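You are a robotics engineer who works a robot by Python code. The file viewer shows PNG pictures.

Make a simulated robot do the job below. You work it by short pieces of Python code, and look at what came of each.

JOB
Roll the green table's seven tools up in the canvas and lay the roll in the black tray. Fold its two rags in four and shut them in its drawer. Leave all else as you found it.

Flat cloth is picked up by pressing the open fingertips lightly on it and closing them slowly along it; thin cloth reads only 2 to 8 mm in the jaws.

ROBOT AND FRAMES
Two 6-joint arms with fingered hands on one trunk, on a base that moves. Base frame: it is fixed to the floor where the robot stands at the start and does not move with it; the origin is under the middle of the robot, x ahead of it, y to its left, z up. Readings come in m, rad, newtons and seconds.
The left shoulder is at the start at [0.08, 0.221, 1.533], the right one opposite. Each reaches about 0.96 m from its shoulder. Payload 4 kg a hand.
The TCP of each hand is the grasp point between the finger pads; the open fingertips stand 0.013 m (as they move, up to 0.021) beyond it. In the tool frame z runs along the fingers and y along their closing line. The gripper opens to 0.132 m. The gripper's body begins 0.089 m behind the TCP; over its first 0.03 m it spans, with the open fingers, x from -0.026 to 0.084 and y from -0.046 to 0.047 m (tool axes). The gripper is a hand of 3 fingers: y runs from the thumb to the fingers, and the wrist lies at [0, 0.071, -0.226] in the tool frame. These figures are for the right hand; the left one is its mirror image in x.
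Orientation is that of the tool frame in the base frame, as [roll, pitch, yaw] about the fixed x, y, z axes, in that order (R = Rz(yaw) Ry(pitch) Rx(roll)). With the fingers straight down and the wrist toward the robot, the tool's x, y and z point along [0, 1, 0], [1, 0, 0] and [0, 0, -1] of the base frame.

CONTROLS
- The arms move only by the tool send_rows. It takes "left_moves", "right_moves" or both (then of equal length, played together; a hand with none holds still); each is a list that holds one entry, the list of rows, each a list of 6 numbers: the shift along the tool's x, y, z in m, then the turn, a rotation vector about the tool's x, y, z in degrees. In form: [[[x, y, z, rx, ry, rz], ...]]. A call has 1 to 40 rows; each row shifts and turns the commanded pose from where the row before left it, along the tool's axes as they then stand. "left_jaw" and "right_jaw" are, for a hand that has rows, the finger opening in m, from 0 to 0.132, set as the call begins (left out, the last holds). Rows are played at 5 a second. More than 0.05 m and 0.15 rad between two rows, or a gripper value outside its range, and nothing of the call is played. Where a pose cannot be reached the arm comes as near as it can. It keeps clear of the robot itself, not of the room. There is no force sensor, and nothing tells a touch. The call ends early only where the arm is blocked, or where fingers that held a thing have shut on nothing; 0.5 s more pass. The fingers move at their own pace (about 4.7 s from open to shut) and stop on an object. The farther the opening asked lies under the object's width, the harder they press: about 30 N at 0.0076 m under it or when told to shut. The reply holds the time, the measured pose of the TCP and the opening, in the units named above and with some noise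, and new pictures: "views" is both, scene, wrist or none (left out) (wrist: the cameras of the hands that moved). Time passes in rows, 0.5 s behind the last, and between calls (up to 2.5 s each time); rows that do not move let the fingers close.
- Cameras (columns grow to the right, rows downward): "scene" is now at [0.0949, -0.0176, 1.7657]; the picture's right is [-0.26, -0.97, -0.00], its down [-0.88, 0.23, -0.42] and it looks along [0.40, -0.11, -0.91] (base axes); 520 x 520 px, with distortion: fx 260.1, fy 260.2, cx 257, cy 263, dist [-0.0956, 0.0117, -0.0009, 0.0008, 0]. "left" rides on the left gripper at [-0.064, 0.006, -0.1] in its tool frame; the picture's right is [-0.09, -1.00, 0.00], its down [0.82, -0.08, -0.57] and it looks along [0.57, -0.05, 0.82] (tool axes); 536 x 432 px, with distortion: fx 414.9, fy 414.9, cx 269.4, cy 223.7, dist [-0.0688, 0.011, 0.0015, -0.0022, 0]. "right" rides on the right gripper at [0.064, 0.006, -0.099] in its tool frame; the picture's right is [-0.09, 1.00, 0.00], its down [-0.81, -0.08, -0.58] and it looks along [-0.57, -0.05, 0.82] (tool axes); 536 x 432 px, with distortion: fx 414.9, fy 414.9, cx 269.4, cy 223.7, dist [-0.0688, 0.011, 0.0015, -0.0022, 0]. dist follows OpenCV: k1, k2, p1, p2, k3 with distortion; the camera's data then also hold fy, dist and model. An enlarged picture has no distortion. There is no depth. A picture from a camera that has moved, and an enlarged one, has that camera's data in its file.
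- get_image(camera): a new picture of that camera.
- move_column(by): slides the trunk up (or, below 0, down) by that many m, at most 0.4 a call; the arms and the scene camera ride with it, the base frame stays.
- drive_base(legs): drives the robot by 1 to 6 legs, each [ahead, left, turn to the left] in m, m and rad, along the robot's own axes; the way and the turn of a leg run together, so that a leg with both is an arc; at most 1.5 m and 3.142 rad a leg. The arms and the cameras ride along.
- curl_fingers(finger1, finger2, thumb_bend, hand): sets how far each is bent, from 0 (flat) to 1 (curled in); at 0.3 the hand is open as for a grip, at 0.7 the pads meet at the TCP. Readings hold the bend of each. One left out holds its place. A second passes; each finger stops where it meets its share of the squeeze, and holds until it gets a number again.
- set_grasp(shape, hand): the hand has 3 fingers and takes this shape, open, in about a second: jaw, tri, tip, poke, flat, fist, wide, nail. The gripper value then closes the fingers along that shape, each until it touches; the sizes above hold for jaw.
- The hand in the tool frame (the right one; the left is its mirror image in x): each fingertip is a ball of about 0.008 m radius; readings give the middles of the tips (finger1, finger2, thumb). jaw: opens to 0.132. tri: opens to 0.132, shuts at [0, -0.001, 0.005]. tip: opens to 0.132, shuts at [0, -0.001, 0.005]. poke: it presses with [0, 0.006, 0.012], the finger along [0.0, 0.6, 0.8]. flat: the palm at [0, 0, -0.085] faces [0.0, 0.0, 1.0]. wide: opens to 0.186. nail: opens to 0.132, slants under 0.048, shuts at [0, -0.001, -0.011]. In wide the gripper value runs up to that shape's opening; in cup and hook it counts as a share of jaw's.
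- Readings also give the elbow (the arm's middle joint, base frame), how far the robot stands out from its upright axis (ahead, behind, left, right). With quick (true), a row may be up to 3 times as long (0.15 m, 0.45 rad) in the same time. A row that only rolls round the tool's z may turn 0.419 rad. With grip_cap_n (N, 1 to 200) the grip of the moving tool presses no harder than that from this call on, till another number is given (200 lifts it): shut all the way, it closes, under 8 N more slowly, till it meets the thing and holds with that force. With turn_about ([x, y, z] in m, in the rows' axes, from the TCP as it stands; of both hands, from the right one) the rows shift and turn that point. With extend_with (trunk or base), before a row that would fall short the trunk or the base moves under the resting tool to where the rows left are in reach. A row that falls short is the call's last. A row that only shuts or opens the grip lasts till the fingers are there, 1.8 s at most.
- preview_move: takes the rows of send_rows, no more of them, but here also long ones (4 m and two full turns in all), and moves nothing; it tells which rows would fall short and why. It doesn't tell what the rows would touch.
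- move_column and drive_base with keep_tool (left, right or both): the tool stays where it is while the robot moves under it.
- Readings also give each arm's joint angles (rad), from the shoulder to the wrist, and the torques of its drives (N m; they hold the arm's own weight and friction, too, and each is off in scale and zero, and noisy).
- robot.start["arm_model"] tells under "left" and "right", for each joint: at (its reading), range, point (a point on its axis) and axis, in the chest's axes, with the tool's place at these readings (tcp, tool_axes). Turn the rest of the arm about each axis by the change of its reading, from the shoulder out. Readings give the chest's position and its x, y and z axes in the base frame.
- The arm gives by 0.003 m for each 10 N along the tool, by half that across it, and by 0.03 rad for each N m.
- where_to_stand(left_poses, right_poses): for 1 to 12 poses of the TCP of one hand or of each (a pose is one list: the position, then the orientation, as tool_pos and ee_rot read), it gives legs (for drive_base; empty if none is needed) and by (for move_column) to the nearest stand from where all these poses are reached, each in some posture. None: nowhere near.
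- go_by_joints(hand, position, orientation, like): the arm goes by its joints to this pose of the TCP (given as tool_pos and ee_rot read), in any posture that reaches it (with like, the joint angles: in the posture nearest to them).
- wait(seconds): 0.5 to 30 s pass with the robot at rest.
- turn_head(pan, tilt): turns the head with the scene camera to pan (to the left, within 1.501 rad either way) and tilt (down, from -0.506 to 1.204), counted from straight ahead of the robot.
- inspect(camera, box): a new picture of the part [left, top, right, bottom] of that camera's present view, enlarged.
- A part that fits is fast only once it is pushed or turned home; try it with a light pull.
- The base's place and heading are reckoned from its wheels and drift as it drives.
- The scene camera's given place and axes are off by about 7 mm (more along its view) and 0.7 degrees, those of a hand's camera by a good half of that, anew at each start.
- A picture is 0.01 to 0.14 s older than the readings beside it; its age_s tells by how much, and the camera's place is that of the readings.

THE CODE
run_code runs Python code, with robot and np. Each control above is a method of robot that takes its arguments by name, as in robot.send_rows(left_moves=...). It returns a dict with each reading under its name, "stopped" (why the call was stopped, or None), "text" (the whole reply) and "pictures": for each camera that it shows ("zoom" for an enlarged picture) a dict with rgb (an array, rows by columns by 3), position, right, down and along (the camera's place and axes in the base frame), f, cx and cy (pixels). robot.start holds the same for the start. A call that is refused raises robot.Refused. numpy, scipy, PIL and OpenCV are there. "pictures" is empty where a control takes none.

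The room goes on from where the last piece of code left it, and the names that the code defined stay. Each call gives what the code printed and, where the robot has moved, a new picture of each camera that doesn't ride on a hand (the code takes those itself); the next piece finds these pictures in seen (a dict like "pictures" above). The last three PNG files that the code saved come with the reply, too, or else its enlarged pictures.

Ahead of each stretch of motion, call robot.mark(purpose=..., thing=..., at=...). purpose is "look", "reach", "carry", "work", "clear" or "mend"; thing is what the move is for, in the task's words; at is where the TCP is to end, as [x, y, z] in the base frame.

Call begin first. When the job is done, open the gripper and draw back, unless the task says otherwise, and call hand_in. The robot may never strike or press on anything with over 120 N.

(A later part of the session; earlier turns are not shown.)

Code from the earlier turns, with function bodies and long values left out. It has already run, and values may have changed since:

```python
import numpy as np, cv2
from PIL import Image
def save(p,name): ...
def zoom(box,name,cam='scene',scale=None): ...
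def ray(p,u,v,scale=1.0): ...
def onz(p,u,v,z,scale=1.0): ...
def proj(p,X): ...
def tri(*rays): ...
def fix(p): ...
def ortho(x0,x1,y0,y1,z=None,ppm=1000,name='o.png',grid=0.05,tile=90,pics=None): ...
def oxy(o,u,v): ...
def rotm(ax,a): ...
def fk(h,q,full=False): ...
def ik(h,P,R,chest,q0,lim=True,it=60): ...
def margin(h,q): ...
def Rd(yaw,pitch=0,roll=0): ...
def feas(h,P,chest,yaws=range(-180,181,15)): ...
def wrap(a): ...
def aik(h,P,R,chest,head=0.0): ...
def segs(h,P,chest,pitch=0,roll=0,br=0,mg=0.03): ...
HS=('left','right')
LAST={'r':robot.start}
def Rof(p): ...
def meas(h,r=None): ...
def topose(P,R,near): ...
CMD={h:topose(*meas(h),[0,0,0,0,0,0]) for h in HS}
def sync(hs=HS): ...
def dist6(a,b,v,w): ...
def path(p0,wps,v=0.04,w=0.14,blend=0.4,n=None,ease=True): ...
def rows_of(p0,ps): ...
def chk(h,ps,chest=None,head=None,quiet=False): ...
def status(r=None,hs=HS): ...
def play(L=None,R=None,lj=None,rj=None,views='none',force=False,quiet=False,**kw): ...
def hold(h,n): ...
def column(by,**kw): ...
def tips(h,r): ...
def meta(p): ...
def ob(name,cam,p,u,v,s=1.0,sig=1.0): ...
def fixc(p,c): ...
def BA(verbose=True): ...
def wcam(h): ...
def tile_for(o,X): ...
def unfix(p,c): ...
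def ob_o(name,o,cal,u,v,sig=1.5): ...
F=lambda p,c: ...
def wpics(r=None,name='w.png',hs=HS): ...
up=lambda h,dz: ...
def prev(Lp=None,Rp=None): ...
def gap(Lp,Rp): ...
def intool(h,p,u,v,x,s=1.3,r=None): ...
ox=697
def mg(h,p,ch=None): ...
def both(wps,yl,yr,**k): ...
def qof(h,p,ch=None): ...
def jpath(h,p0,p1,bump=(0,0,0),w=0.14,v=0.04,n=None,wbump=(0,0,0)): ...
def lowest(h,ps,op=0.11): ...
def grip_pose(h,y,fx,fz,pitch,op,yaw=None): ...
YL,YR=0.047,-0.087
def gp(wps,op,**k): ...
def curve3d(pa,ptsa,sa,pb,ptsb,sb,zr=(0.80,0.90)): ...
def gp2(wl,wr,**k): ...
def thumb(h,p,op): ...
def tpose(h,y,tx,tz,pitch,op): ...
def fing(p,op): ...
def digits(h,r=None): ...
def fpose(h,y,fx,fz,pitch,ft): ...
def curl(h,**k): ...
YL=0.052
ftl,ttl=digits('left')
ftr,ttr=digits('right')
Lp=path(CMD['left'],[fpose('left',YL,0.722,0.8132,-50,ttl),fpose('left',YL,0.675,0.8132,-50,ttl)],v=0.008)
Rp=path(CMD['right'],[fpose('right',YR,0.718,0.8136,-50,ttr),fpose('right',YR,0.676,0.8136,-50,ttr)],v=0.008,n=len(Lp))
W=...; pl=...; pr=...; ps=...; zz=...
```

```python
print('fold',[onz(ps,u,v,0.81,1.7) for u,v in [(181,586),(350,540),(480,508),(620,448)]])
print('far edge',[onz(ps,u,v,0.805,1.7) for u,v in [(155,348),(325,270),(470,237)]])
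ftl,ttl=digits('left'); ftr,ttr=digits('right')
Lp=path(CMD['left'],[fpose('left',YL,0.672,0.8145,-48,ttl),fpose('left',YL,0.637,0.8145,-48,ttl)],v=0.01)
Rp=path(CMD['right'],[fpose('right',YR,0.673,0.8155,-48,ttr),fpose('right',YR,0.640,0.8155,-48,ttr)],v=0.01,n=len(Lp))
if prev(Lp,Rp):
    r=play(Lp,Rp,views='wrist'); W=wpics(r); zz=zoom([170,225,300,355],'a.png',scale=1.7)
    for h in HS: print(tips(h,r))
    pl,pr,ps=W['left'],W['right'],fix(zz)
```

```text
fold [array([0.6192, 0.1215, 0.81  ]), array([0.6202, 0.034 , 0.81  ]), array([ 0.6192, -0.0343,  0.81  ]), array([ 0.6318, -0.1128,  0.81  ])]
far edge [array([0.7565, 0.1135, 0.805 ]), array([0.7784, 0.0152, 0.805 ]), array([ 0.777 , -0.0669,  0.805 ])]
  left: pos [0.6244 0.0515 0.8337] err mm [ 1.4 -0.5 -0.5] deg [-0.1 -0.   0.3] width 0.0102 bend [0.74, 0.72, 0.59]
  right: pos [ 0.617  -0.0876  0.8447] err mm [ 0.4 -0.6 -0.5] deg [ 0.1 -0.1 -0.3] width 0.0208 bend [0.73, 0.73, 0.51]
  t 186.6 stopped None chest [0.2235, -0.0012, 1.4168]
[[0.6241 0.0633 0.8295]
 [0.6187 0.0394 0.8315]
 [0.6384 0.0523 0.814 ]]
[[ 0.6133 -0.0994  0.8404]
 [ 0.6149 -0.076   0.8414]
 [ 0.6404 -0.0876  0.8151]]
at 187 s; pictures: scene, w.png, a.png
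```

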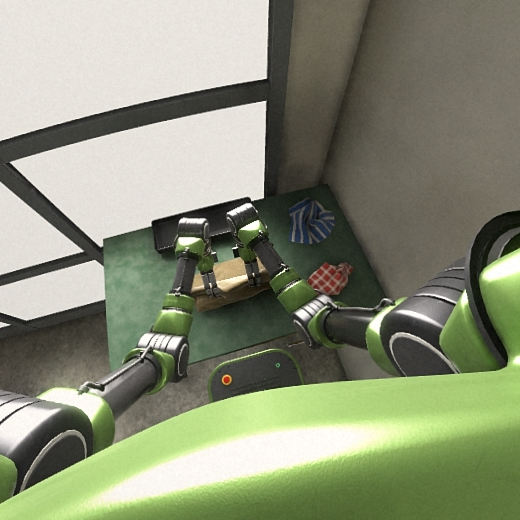

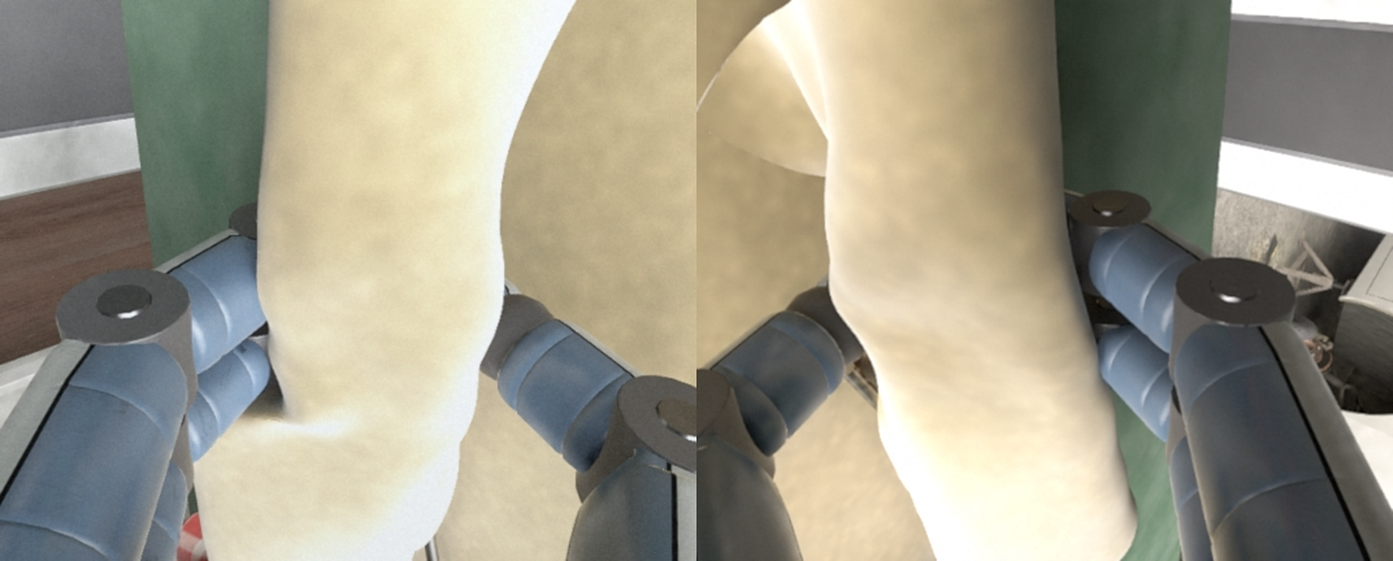

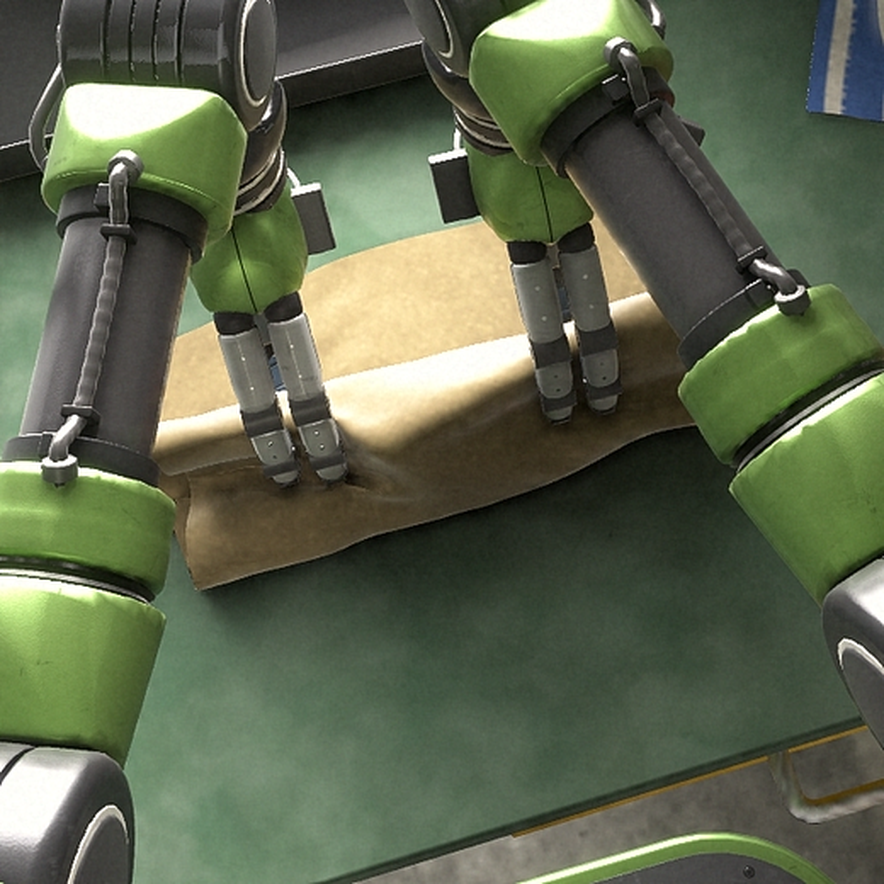

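```python
robot.mark(purpose='clear',thing='canvas roll',at=[0.65,0.135,0.87])
curl('left',finger1=0.47,finger2=0.47); curl('right',finger1=0.47,finger2=0.47)
ftl,ttl=digits('left'); ftr,ttr=digits('right')
def dpose(h,X,yaw,pitch,tt): return np.r_[np.array(X)-Rd(yaw,pitch,0)@tt,yaw,pitch,0]
Lp=path(CMD['left'],[dpose('left',(0.638,0.115,0.8142),-175,-48,ttl),dpose('left',(0.648,0.142,0.816),-170,-45,ttl),dpose('left',(0.68,0.15,0.86),-170,-15,ttl)],v=0.015)
Rp=path(CMD['right'],[dpose('right',(0.640,-0.150,0.815),173,-48,ttr),dpose('right',(0.650,-0.185,0.817),167,-45,ttr),dpose('right',(0.68,-0.19,0.86),167,-15,ttr)],v=0.015,n=len(Lp))
chk('left',Lp);chk('right',Rp)
if prev(Lp,Rp):
    r=play(Lp,Rp,views='wrist'); W=wpics(r); zz=zoom([170,225,300,355],'a.png',scale=1.7)
    pl,pr,ps=W['left'],W['right'],fix(zz)
```

```text
left [0.63, 0.62, 0.59] [[0.6056, 0.0642, 0.8437], [0.605, 0.0401, 0.8452], [0.6384, 0.0515, 0.8124]]
  right [0.64, 0.63, 0.56] [[0.5997, -0.0988, 0.8551], [0.6003, -0.0754, 0.8545], [0.6357, -0.0873, 0.8198]]
  chk left: 11 rows, min margin 0.17 at row 4 [   0.624    0.116    0.836 -174.347  -47.529    0.   ], max joint step 0.13
  chk right: 11 rows, min margin 0.12 at row 4 [  0.623  -0.153   0.841 171.926 -47.397   0.   ], max joint step 0.13
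  left: pos [0.6562 0.1464 0.87  ] err mm [0.2 0.6 0.1] deg [-0.2  0.2  0.2] width 0.0567 bend [0.47, 0.47, 0.59]
  right: pos [ 0.6514 -0.1843  0.8713] err mm [-0.  -0.9  0.1] deg [-0.2  0.  -0.2] width 0.0623 bend [0.47, 0.47, 0.56]
  t 193.0 stopped None chest [0.222, -0.0011, 1.4168]
at 193 s; pictures: scene, w.png, a.png
```

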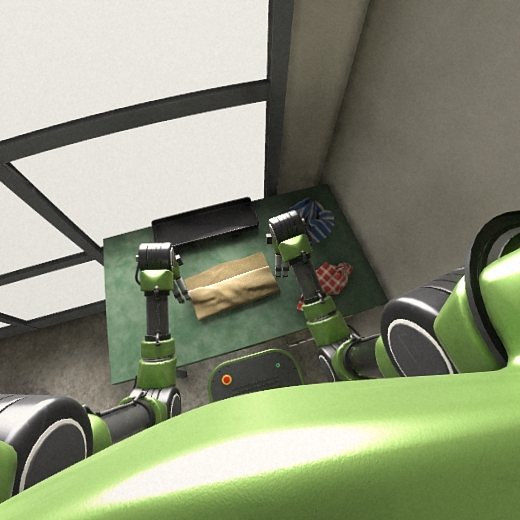

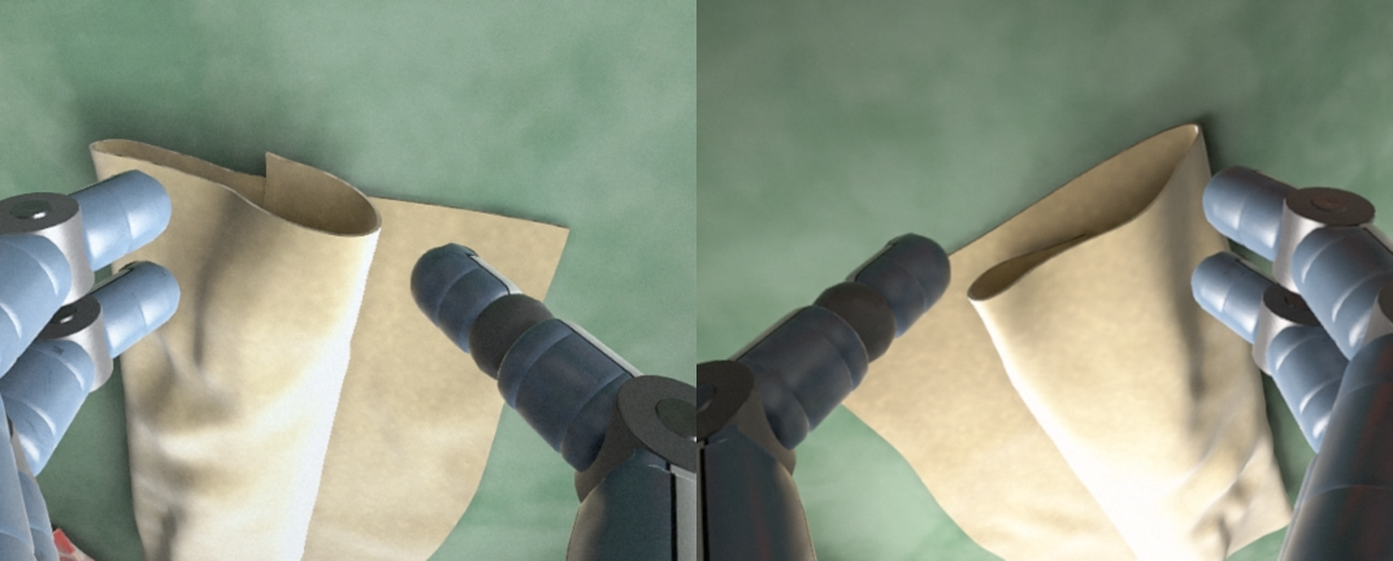

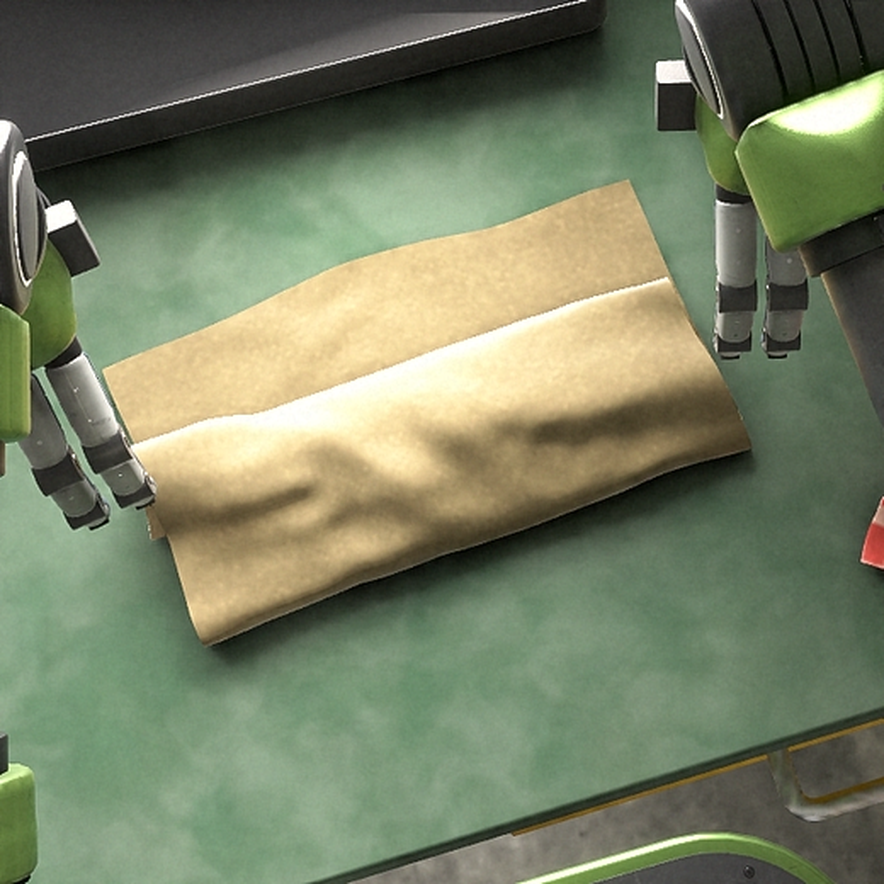

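```python
O5=ortho(0.52,0.80,-0.22,0.18,z=0.81,ppm=2600,grid=0.02)
print('L inner corner',tri(ray(pl,266,153,1.3),ray(ps,150,540,1.7)),'L near',tri(ray(pl,90,148,1.3),ray(ps,205,645,1.7)),'L far nose',onz(pl,381,222,0.825,1.3))
print('R near',tri(ray(pr,1197-ox,125,1.3),ray(ps,751,452,1.7)),'R far nose',tri(ray(pr,968-ox,296,1.3),ray(ps,668,279,1.7)),'R inner',onz(pr,1085-ox,235,0.806,1.3))
za=zoom([40,70,330,220],'a.png',cam='left',scale=1.5)
zb=zoom([180,70,420,260],'b.png',cam='right',scale=1.5)
```

```text
L inner corner (array([0.6124, 0.1396, 0.8063]), [0.0007091243190828817, 0.0007091243190828687]) L near (array([0.5504, 0.1209, 0.8131]), [0.0006148699467563068, 0.0006148699467562757]) L far nose [0.658  0.1404 0.825 ]
R near (array([ 0.5769, -0.1679,  0.8023]), [0.0004822611449398166, 0.00048226114493984495]) R far nose (array([ 0.6755, -0.1515,  0.8207]), [0.00040104142034143824, 0.0004010414203413732]) R inner [ 0.629  -0.1457  0.806 ]
at 193 s; pictures: o.png, a.png, b.png
```

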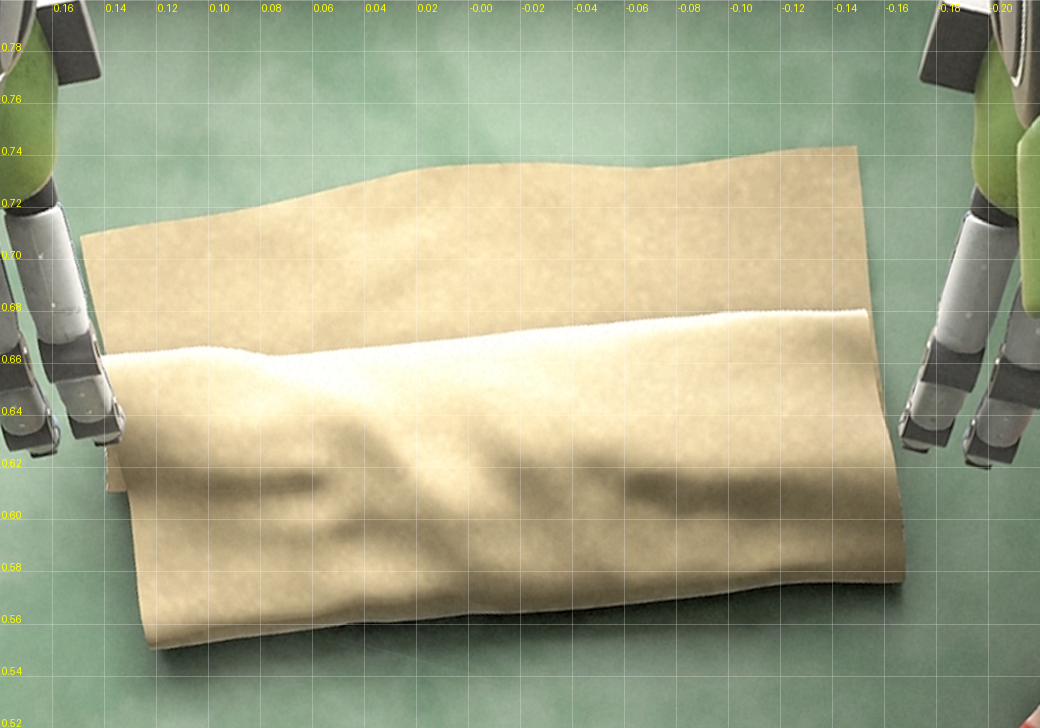

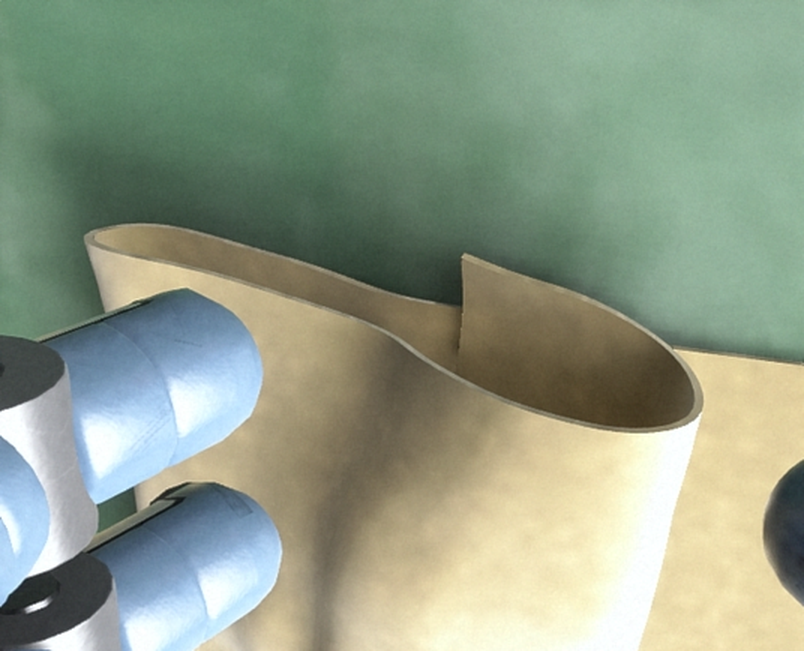

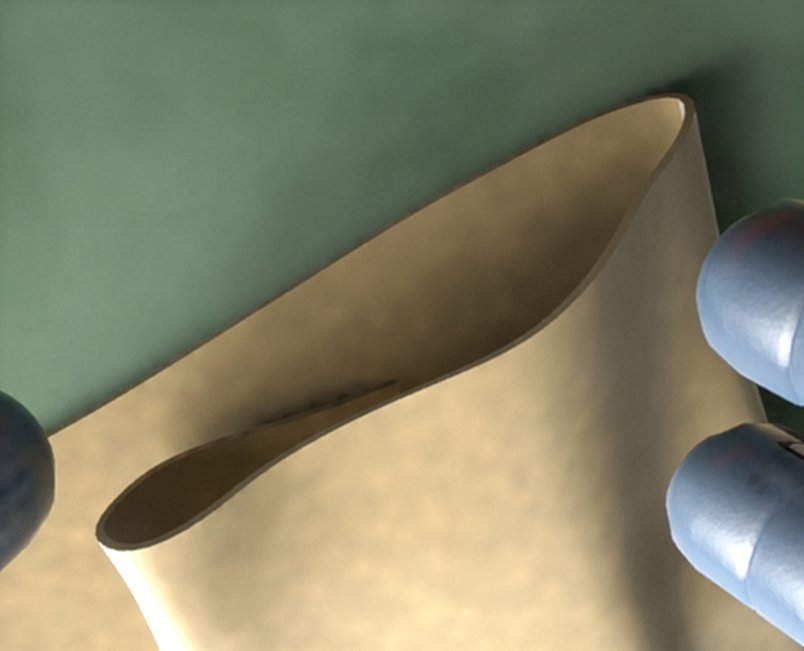

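```python
YL,YR=0.052,-0.083
robot.mark(purpose='reach',thing='canvas roll',at=[0.612,YL,0.817])
Lp=path(CMD['left'],[grip_pose('left',0.09,0.56,0.872,-3,0.116),grip_pose('left',YL,0.545,0.85,0,0.116),grip_pose('left',YL,0.545,0.8135,-0.3,0.116)],v=0.02)
Rp=path(CMD['right'],[grip_pose('right',-0.125,0.565,0.872,-3,0.116,176),grip_pose('right',YR,0.556,0.85,0,0.116),grip_pose('right',YR,0.556,0.8135,-0.3,0.116)],v=0.02,n=len(Lp))
print(len(Lp),thumb('left',Lp[-1],0.116))
if prev(Lp,Rp):
    r=play(Lp,Rp,lj=0.116,rj=0.116,views='wrist'); W=wpics(r,'w0.png')
    for h in HS: print(tips(h,r))
```

```text
9 [0.678  0.052  0.8136]
  left: pos [0.6111 0.0519 0.8178] err mm [ 0.1 -0.1 -0.4] deg [-0.1  0.   0.3] width 0.1163 bend [0.35, 0.35, 0.35]
  right: pos [ 0.6221 -0.0836  0.8183] err mm [ 0.1 -0.6  0.1] deg [-0.2 -0.1 -0.4] width 0.1175 bend [0.35, 0.35, 0.34]
  t 195.5 stopped None chest [0.221, -0.001, 1.4168]
[[0.5446 0.063  0.8123]
 [0.5445 0.0399 0.812 ]
 [0.6781 0.0522 0.813 ]]
[[ 0.5557 -0.0949  0.814 ]
 [ 0.5564 -0.0714  0.8127]
 [ 0.6902 -0.0845  0.8142]]
at 195 s; pictures: scene, w0.png
```

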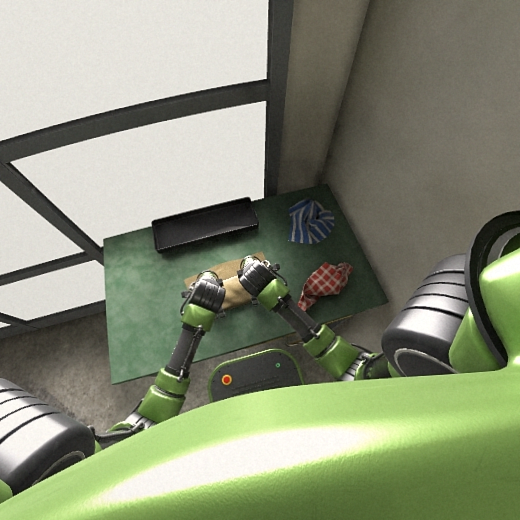

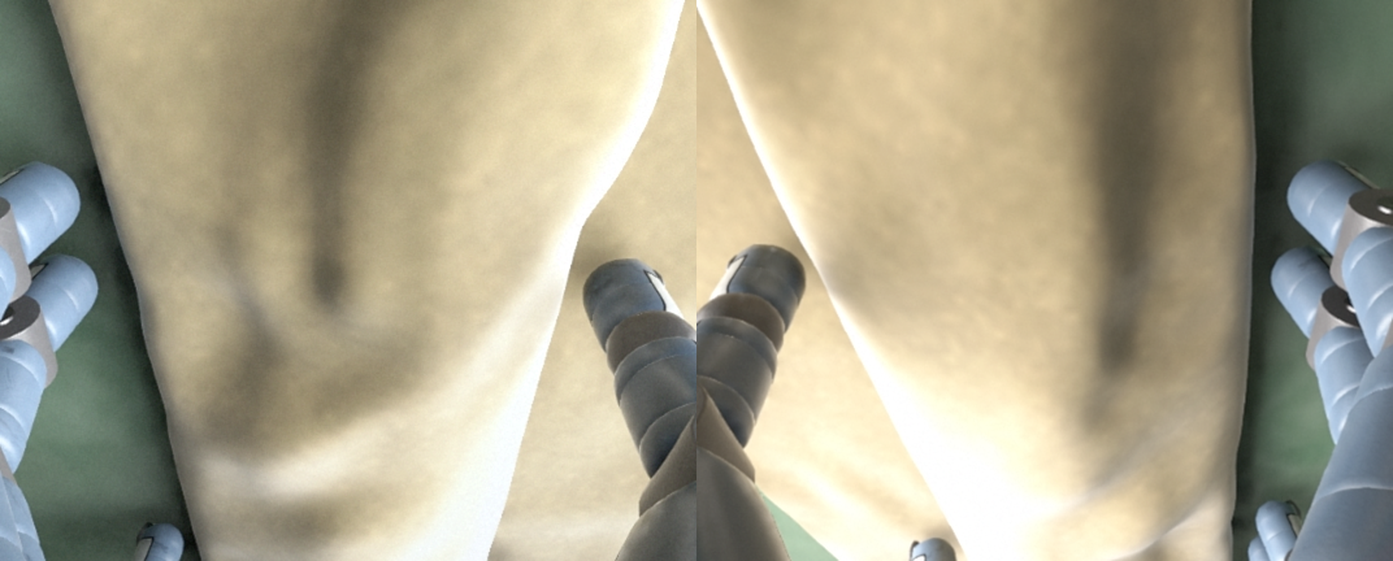

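```python
robot.mark(purpose='work',thing='canvas, roll up',at=[0.588,YL,0.818])
Lp=path(CMD['left'],[CMD['left']+[-0.022,0,0,0,0,0]],n=11,ease=False)
Rp=path(CMD['right'],[CMD['right']+[-0.025,0,-0.0007,0,0,0]],n=11,ease=False)
r=play(Lp,Rp,lj=0.0,rj=0.0,grip_cap_n=7.5,views='wrist'); W=wpics(r); zz=zoom([170,240,300,370],'a.png',scale=1.7)
for h in HS: print(tips(h,r))
```

```text
left: pos [0.5894 0.0524 0.8183] err mm [0.4 0.4 0.1] deg [-0.1 -0.1  0.3] width 0.0747 bend [0.53, 0.49, 0.44]
  right: pos [ 0.5966 -0.0835  0.8179] err mm [-0.4 -0.5  0.4] deg [-0.3 -0.2 -0.3] width 0.0825 bend [0.51, 0.48, 0.4]
  t 198.2 stopped None chest [0.2208, -0.001, 1.4168]
[[0.5518 0.0647 0.8124]
 [0.5456 0.0402 0.8138]
 [0.6423 0.0526 0.8144]]
[[ 0.5573 -0.0953  0.8124]
 [ 0.5516 -0.0709  0.813 ]
 [ 0.6563 -0.0837  0.8136]]
at 199 s; pictures: scene, w.png, a.png
```

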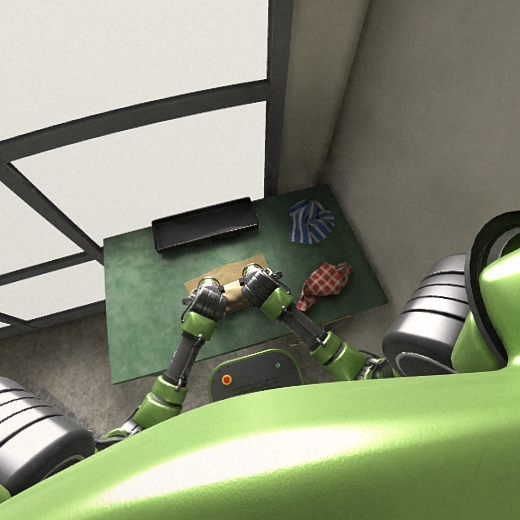

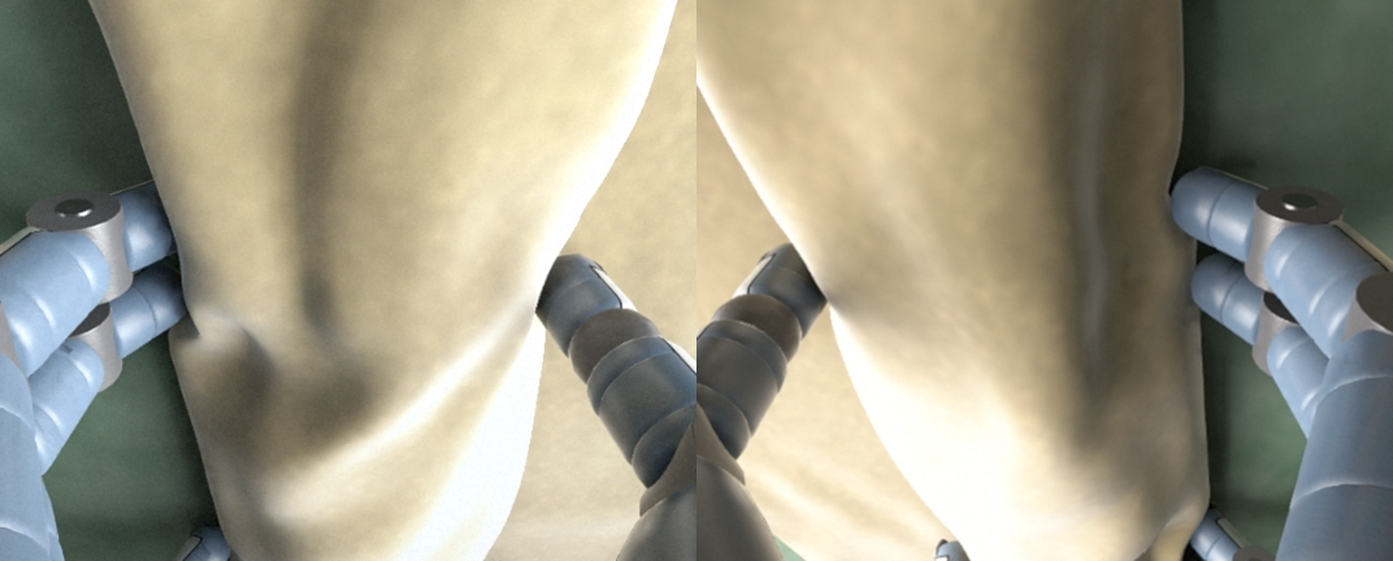

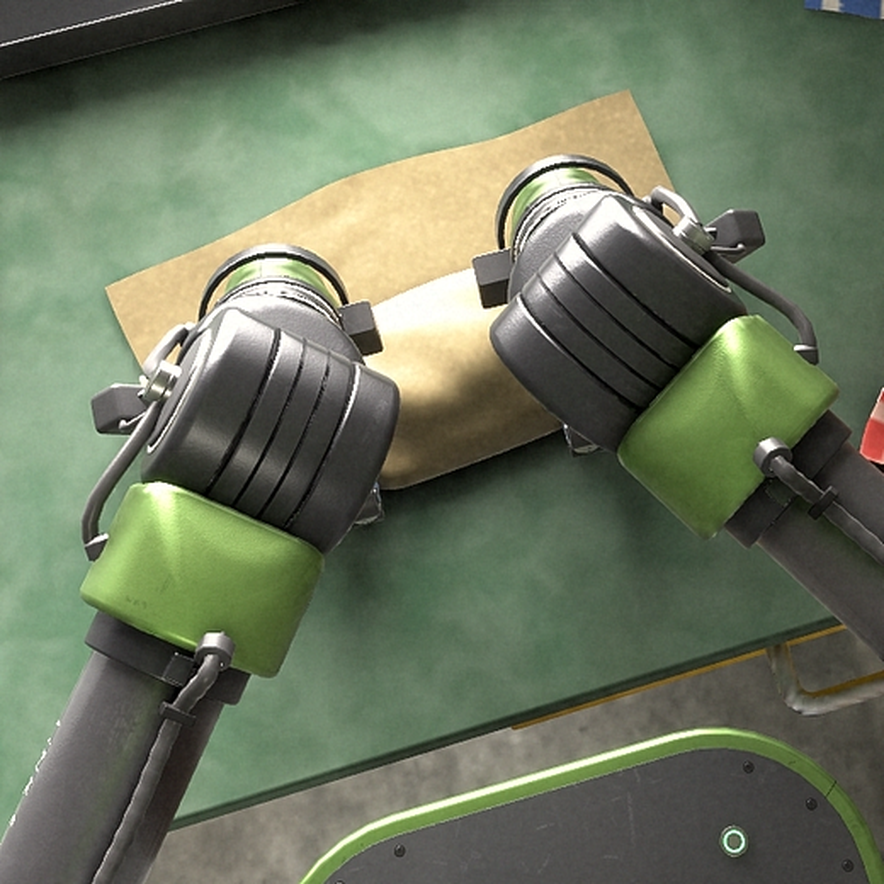

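```python
Lp=path(CMD['left'],[CMD['left']+[-0.012,0,0,0,0,0]],n=5,ease=False)
Rp=path(CMD['right'],[CMD['right']+[-0.015,0,0,0,0,0]],n=5,ease=False)
r=play(Lp,Rp,lj=0.0,rj=0.0,grip_cap_n=16,views='wrist'); W=wpics(r); zz=zoom([170,240,300,370],'a.png',scale=1.7)
for h in HS: print(tips(h,r))
```

```text
left: pos [0.5788 0.0517 0.8197] err mm [ 1.8 -0.3  1.5] deg [-0.2 -0.3  0.3] width 0.0431 bend [0.71, 0.71, 0.42]
  right: pos [ 0.583  -0.0835  0.8192] err mm [ 1.  -0.5  1.7] deg [-0.1  0.  -0.2] width 0.0642 bend [0.58, 0.57, 0.43]
  t 202.8 stopped None chest [0.2207, -0.0011, 1.4168]
[[0.5746 0.064  0.8125]
 [0.5732 0.0393 0.8167]
 [0.6352 0.0517 0.8155]]
[[ 0.5546 -0.095   0.8142]
 [ 0.554  -0.0716  0.8131]
 [ 0.6378 -0.0836  0.815 ]]
at 204 s; pictures: scene, w.png, a.png
```

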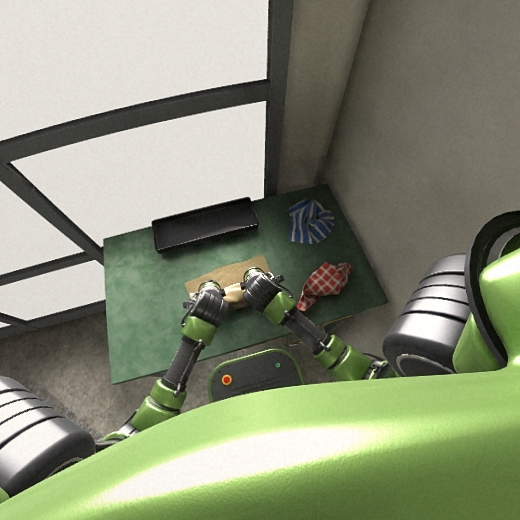

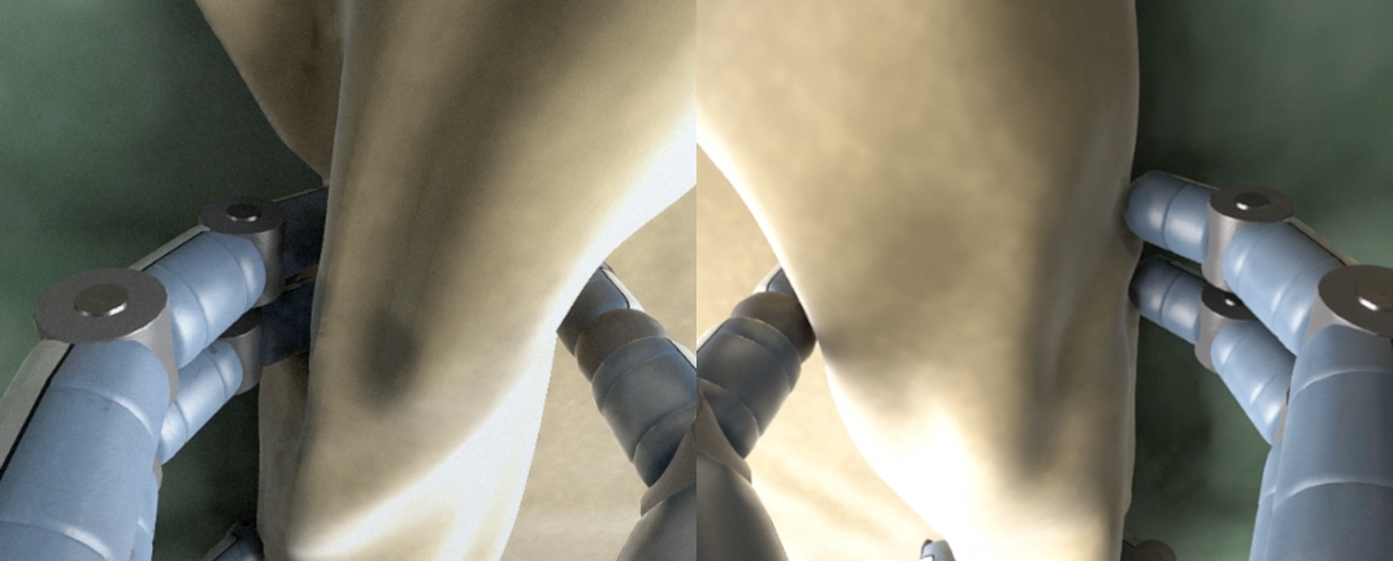

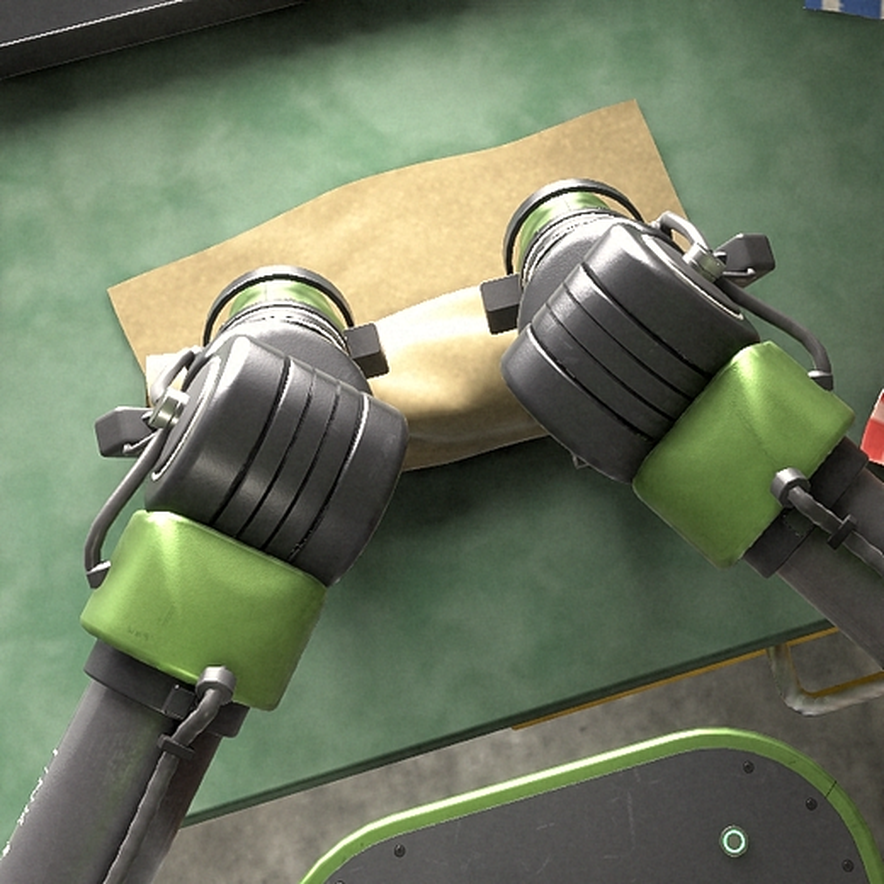

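```python
ftl,ttl=digits('left'); ftr,ttr=digits('right')
Lp=path(CMD['left'],[fpose('left',YL,0.632,0.817,-25,ttl),fpose('left',YL,0.630,0.819,-52,ttl),fpose('left',YL,0.628,0.820,-70,ttl)],v=0.015,w=0.1)
Rp=path(CMD['right'],[fpose('right',YR,0.636,0.817,-25,ttr),fpose('right',YR,0.635,0.819,-52,ttr),fpose('right',YR,0.634,0.820,-70,ttr)],v=0.015,w=0.1,n=len(Lp))
chk('left',Lp);chk('right',Rp)
robot.mark(purpose='work',thing='canvas, roll up',at=[float(x) for x in Lp[-1][:3]])
if prev(Lp,Rp):
    r=play(Lp,Rp,views='wrist'); W=wpics(r); zz=zoom([170,235,300,365],'a.png',scale=1.7)
    for h in HS: print(tips(h,r))
    pl,pr,ps=W['left'],W['right'],fix(zz)
```

```text
chk left: 14 rows, min margin 0.05 at row 13 [   0.613    0.052    0.874 -180.     -70.       0.   ], max joint step 0.14
  chk right: 14 rows, min margin 0.04 at row 13 [  0.619  -0.083   0.873 180.    -70.      0.   ], max joint step 0.14
STOPPED stopped in row 7 (right hand): the held thing left the tool; the commanded pose is now the measured one
time: 205.3
left_tool_pos: [0.5874, 0.0519, 0.8507]
left_ee_rot: [2.569, 0.001, -1.567]
left_gripper_width: 0.0139
left_shape: jaw
left_bend: [0.78, 0.76, 0.56]
left_fingertips: [[-0.0119, -0.011, 0.0002], [0.0111, -0.0068, 0.0022], [-0.0001, -0.0267, 0.0025]]
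left_joint angles: [-0.45, 0.017, 0.0, 1.773, -0.058, -1.676, -2.697]
left_joint torques: [0.82, 9.6, -0.2, 6.58, -0.14, -0.22, 0.11]
left_elbow: [0.339, 0.201, 1.043]
right_tool_pos: [0.593, -0.0835, 0.8497]
right_ee_rot: [2.573, 0.001, -1.574]
right_gripper_width: 0.0288
right_shape: jaw
right_bend: [0.64, 0.68, 0.56]
right_fingertips: [[0.0113, 0.0174, 0.0054], [-0.0118, 0.011, 0.0065], [-0.0002, -0.0325, 0.0034]]
right_joint angles: [-0.372, -0.003, 0.0, 1.794, -0.047, -1.667, -2.773]
right_joint torques: [0.42, 6.46, 0.0, 5.12, 0.15, -0.16, -0.1]
right_elbow: [0.334, -0.208, 1.042]
left joints allow a turn about the tool's z of: [0.349, -0.698]
right joints allow a turn about the tool's z of: [0.873, -0.175]
trunk travel left (down, up): [-0.669, 0.171]
robot x, y, heading: [0.2203, -0.0039, -0.0]
stands out: [0.5, 0.29, 0.32, 0.31]
chest position: [0.223, -0.0011, 1.4167]
chest axes: [[1.0, 0.0003, -0.0024], [-0.0003, 1.0, 0.0001], [0.0024, -0.0001, 1.0]]
head pan, tilt: [-0.26, 1.14]
stopped in row 7 (right hand): the held thing left the tool; the commanded pose is now the measured one
  left: pos [0.5874 0.0519 0.8507] err mm [-25.3  -0.1 -23.7] deg [  0.1 -37.2   0.2] width 0.0139 bend [0.78, 0.76, 0.56]
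  right: pos [ 0.593  -0.0835  0.8497] err mm [-25.9  -0.5 -23.1] deg [ -0.  -37.4  -0.2] width 0.0288 bend [0.64, 0.68, 0.56]
  t 205.3 stopped stopped in row 7 (right hand): the held thing left the tool; the commanded pose is now the measured one chest [0.223, -0.0011, 1.4167]
[[0.5965 0.0638 0.8446]
 [0.592  0.0408 0.8452]
 [0.6085 0.0521 0.8341]]
[[ 0.5754 -0.0947  0.8545]
 [ 0.5803 -0.0717  0.8502]
 [ 0.6186 -0.0834  0.8293]]
at 206 s; pictures: scene, w.png, a.png
```

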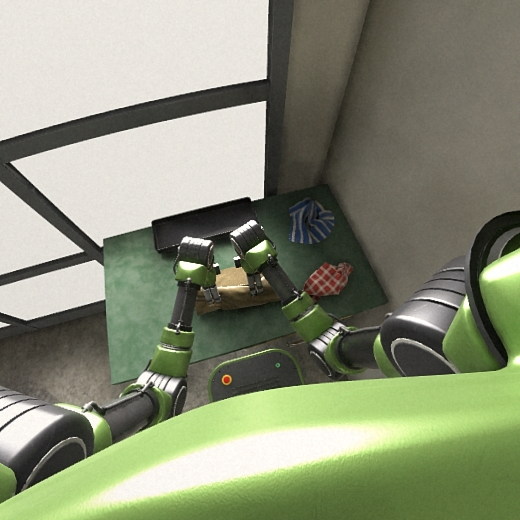

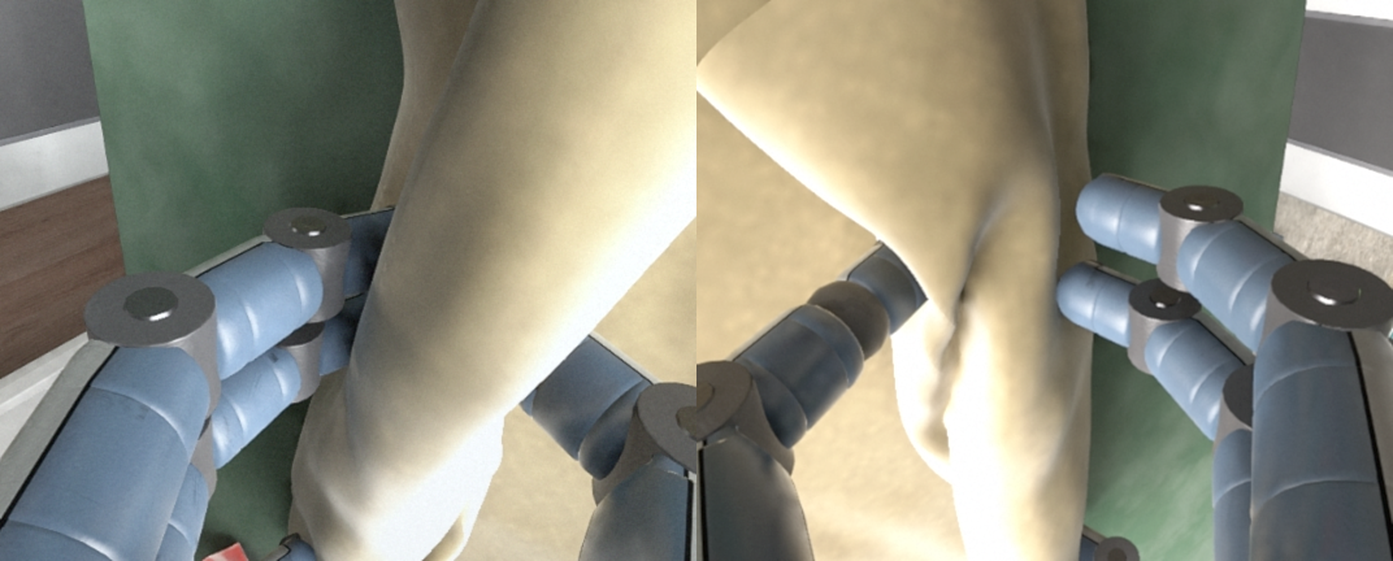

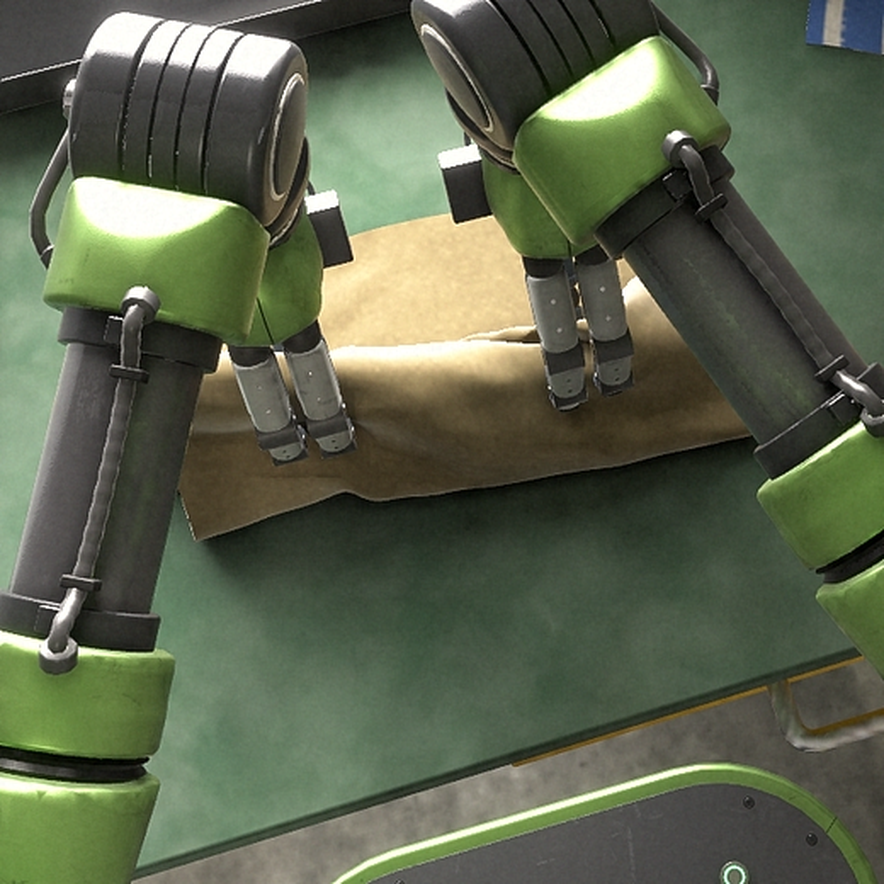

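```python
r=robot.get_image(camera='scene'); LAST['r']=r if 'left_fingertips' in r else LAST['r']
print([k for k in r.keys()])
sync(); status(); print(CMD)
W=wpics()
o=ortho(0.45,0.85,-0.25,0.25,z=0.81,ppm=2000)
Image.fromarray(r['pictures']['scene']['rgb']).resize((1040,1040),Image.LANCZOS).save('s.png')
for h in HS: print(h, np.round(tips(h,LAST['r']),4))
```

```text
['stopped', 'text', 'taken', 'pictures']
  left: pos [0.5874 0.0519 0.8507] err mm [0. 0. 0.] deg [0. 0. 0.] width 0.0139 bend [0.78, 0.76, 0.56]
  right: pos [ 0.593  -0.0835  0.8497] err mm [0. 0. 0.] deg [-0.  0. -0.] width 0.0288 bend [0.64, 0.68, 0.56]
  t 205.3 stopped stopped in row 7 (right hand): the held thing left the tool; the commanded pose is now the measured one chest [0.223, -0.0011, 1.4167]
{'left': array([   0.5874,    0.0519,    0.8507, -179.7456,  -32.8071,   -0.0682]), 'right': array([  0.593 ,  -0.0835,   0.8497, 179.8531, -32.5779,  -0.068 ])}
left [[0.5965 0.0638 0.8446]
 [0.592  0.0408 0.8452]
 [0.6085 0.0521 0.8341]]
right [[ 0.5754 -0.0947  0.8545]
 [ 0.5803 -0.0717  0.8502]
 [ 0.6186 -0.0834  0.8293]]
at 207 s; pictures: w.png, o.png, s.png
```

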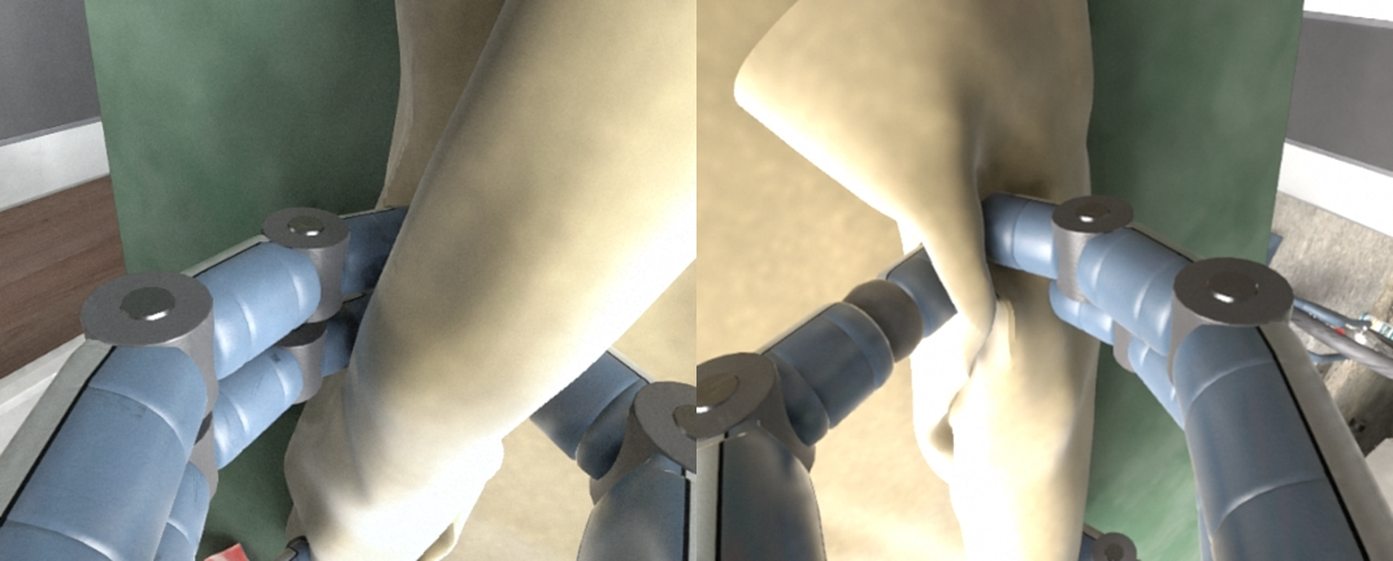

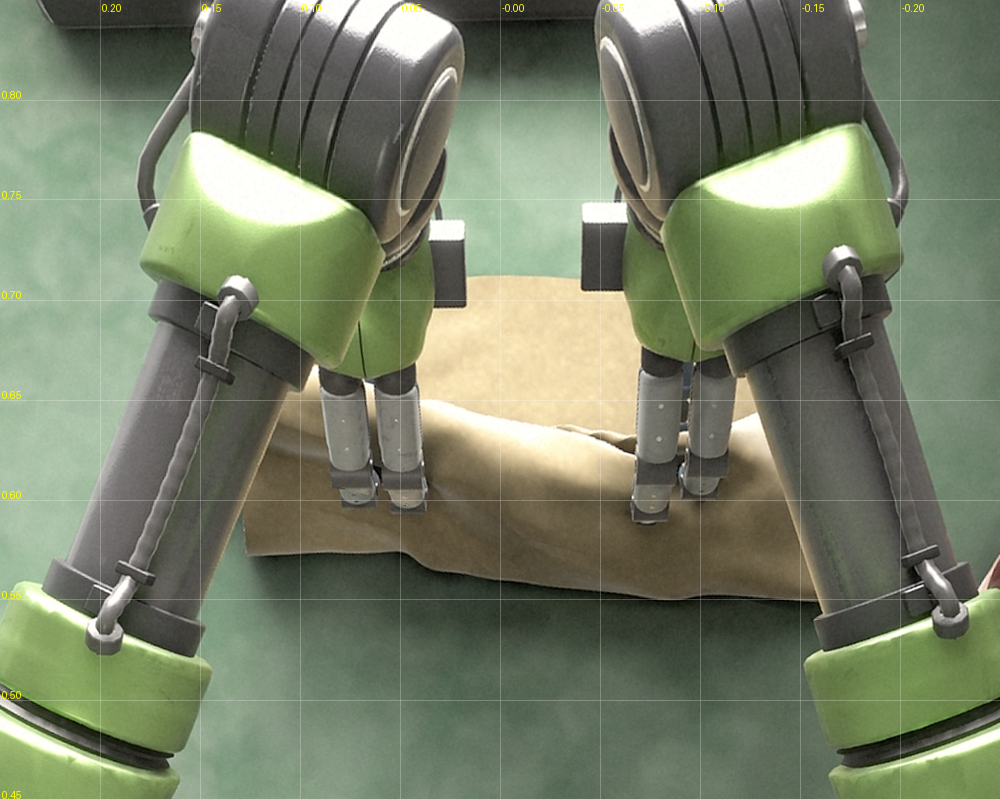

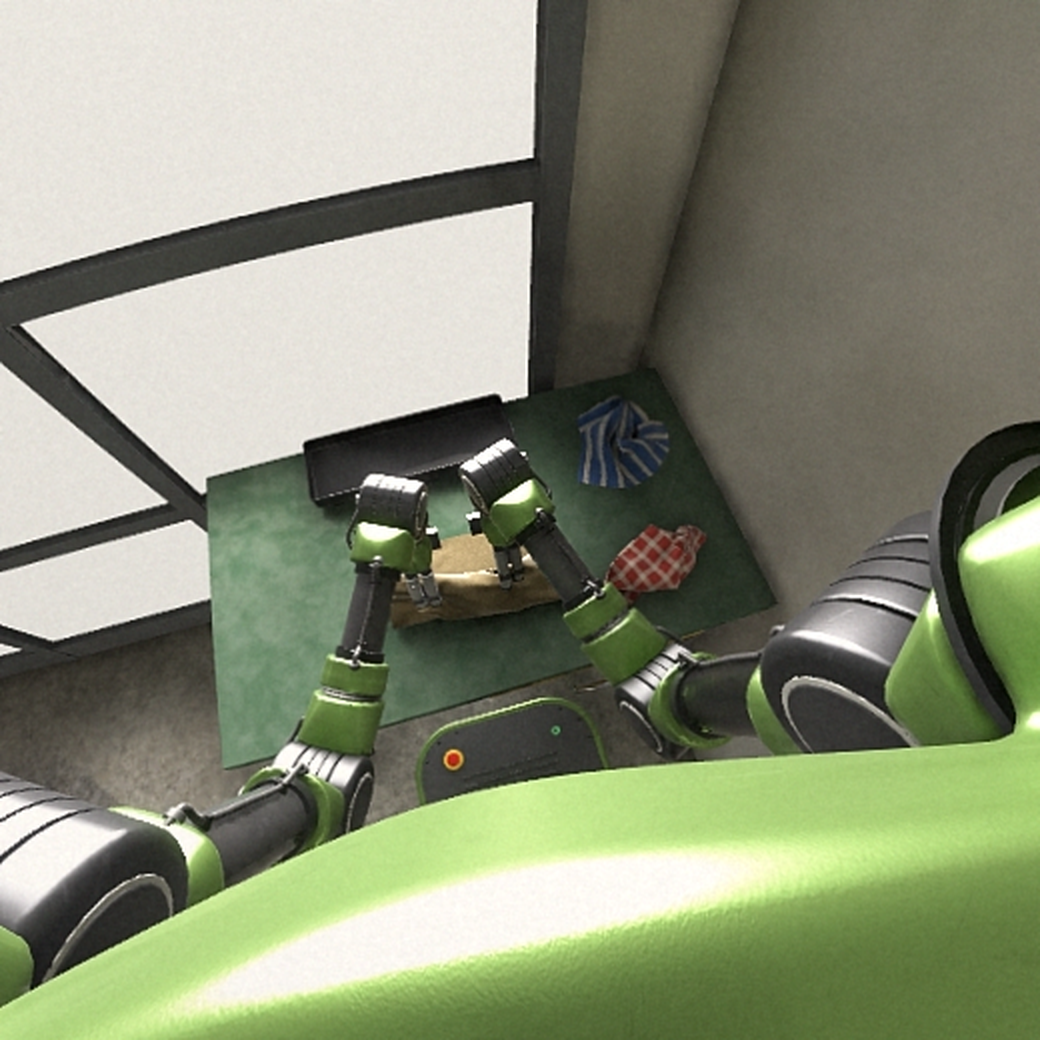

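```python
z1=zoom([100,190,340,432],'z1.png',cam='right',scale=1.5)
z2=zoom([215,262,275,312],'z2.png',scale=1.5)
z3=zoom([180,260,420,432],'z3.png',cam='left',scale=1.5)
print(z1['rgb'].shape,z2['rgb'].shape)
```

```text
(434, 536, 3) (520, 520, 3)
at 207 s; pictures: z1.png, z2.png, z3.png
```

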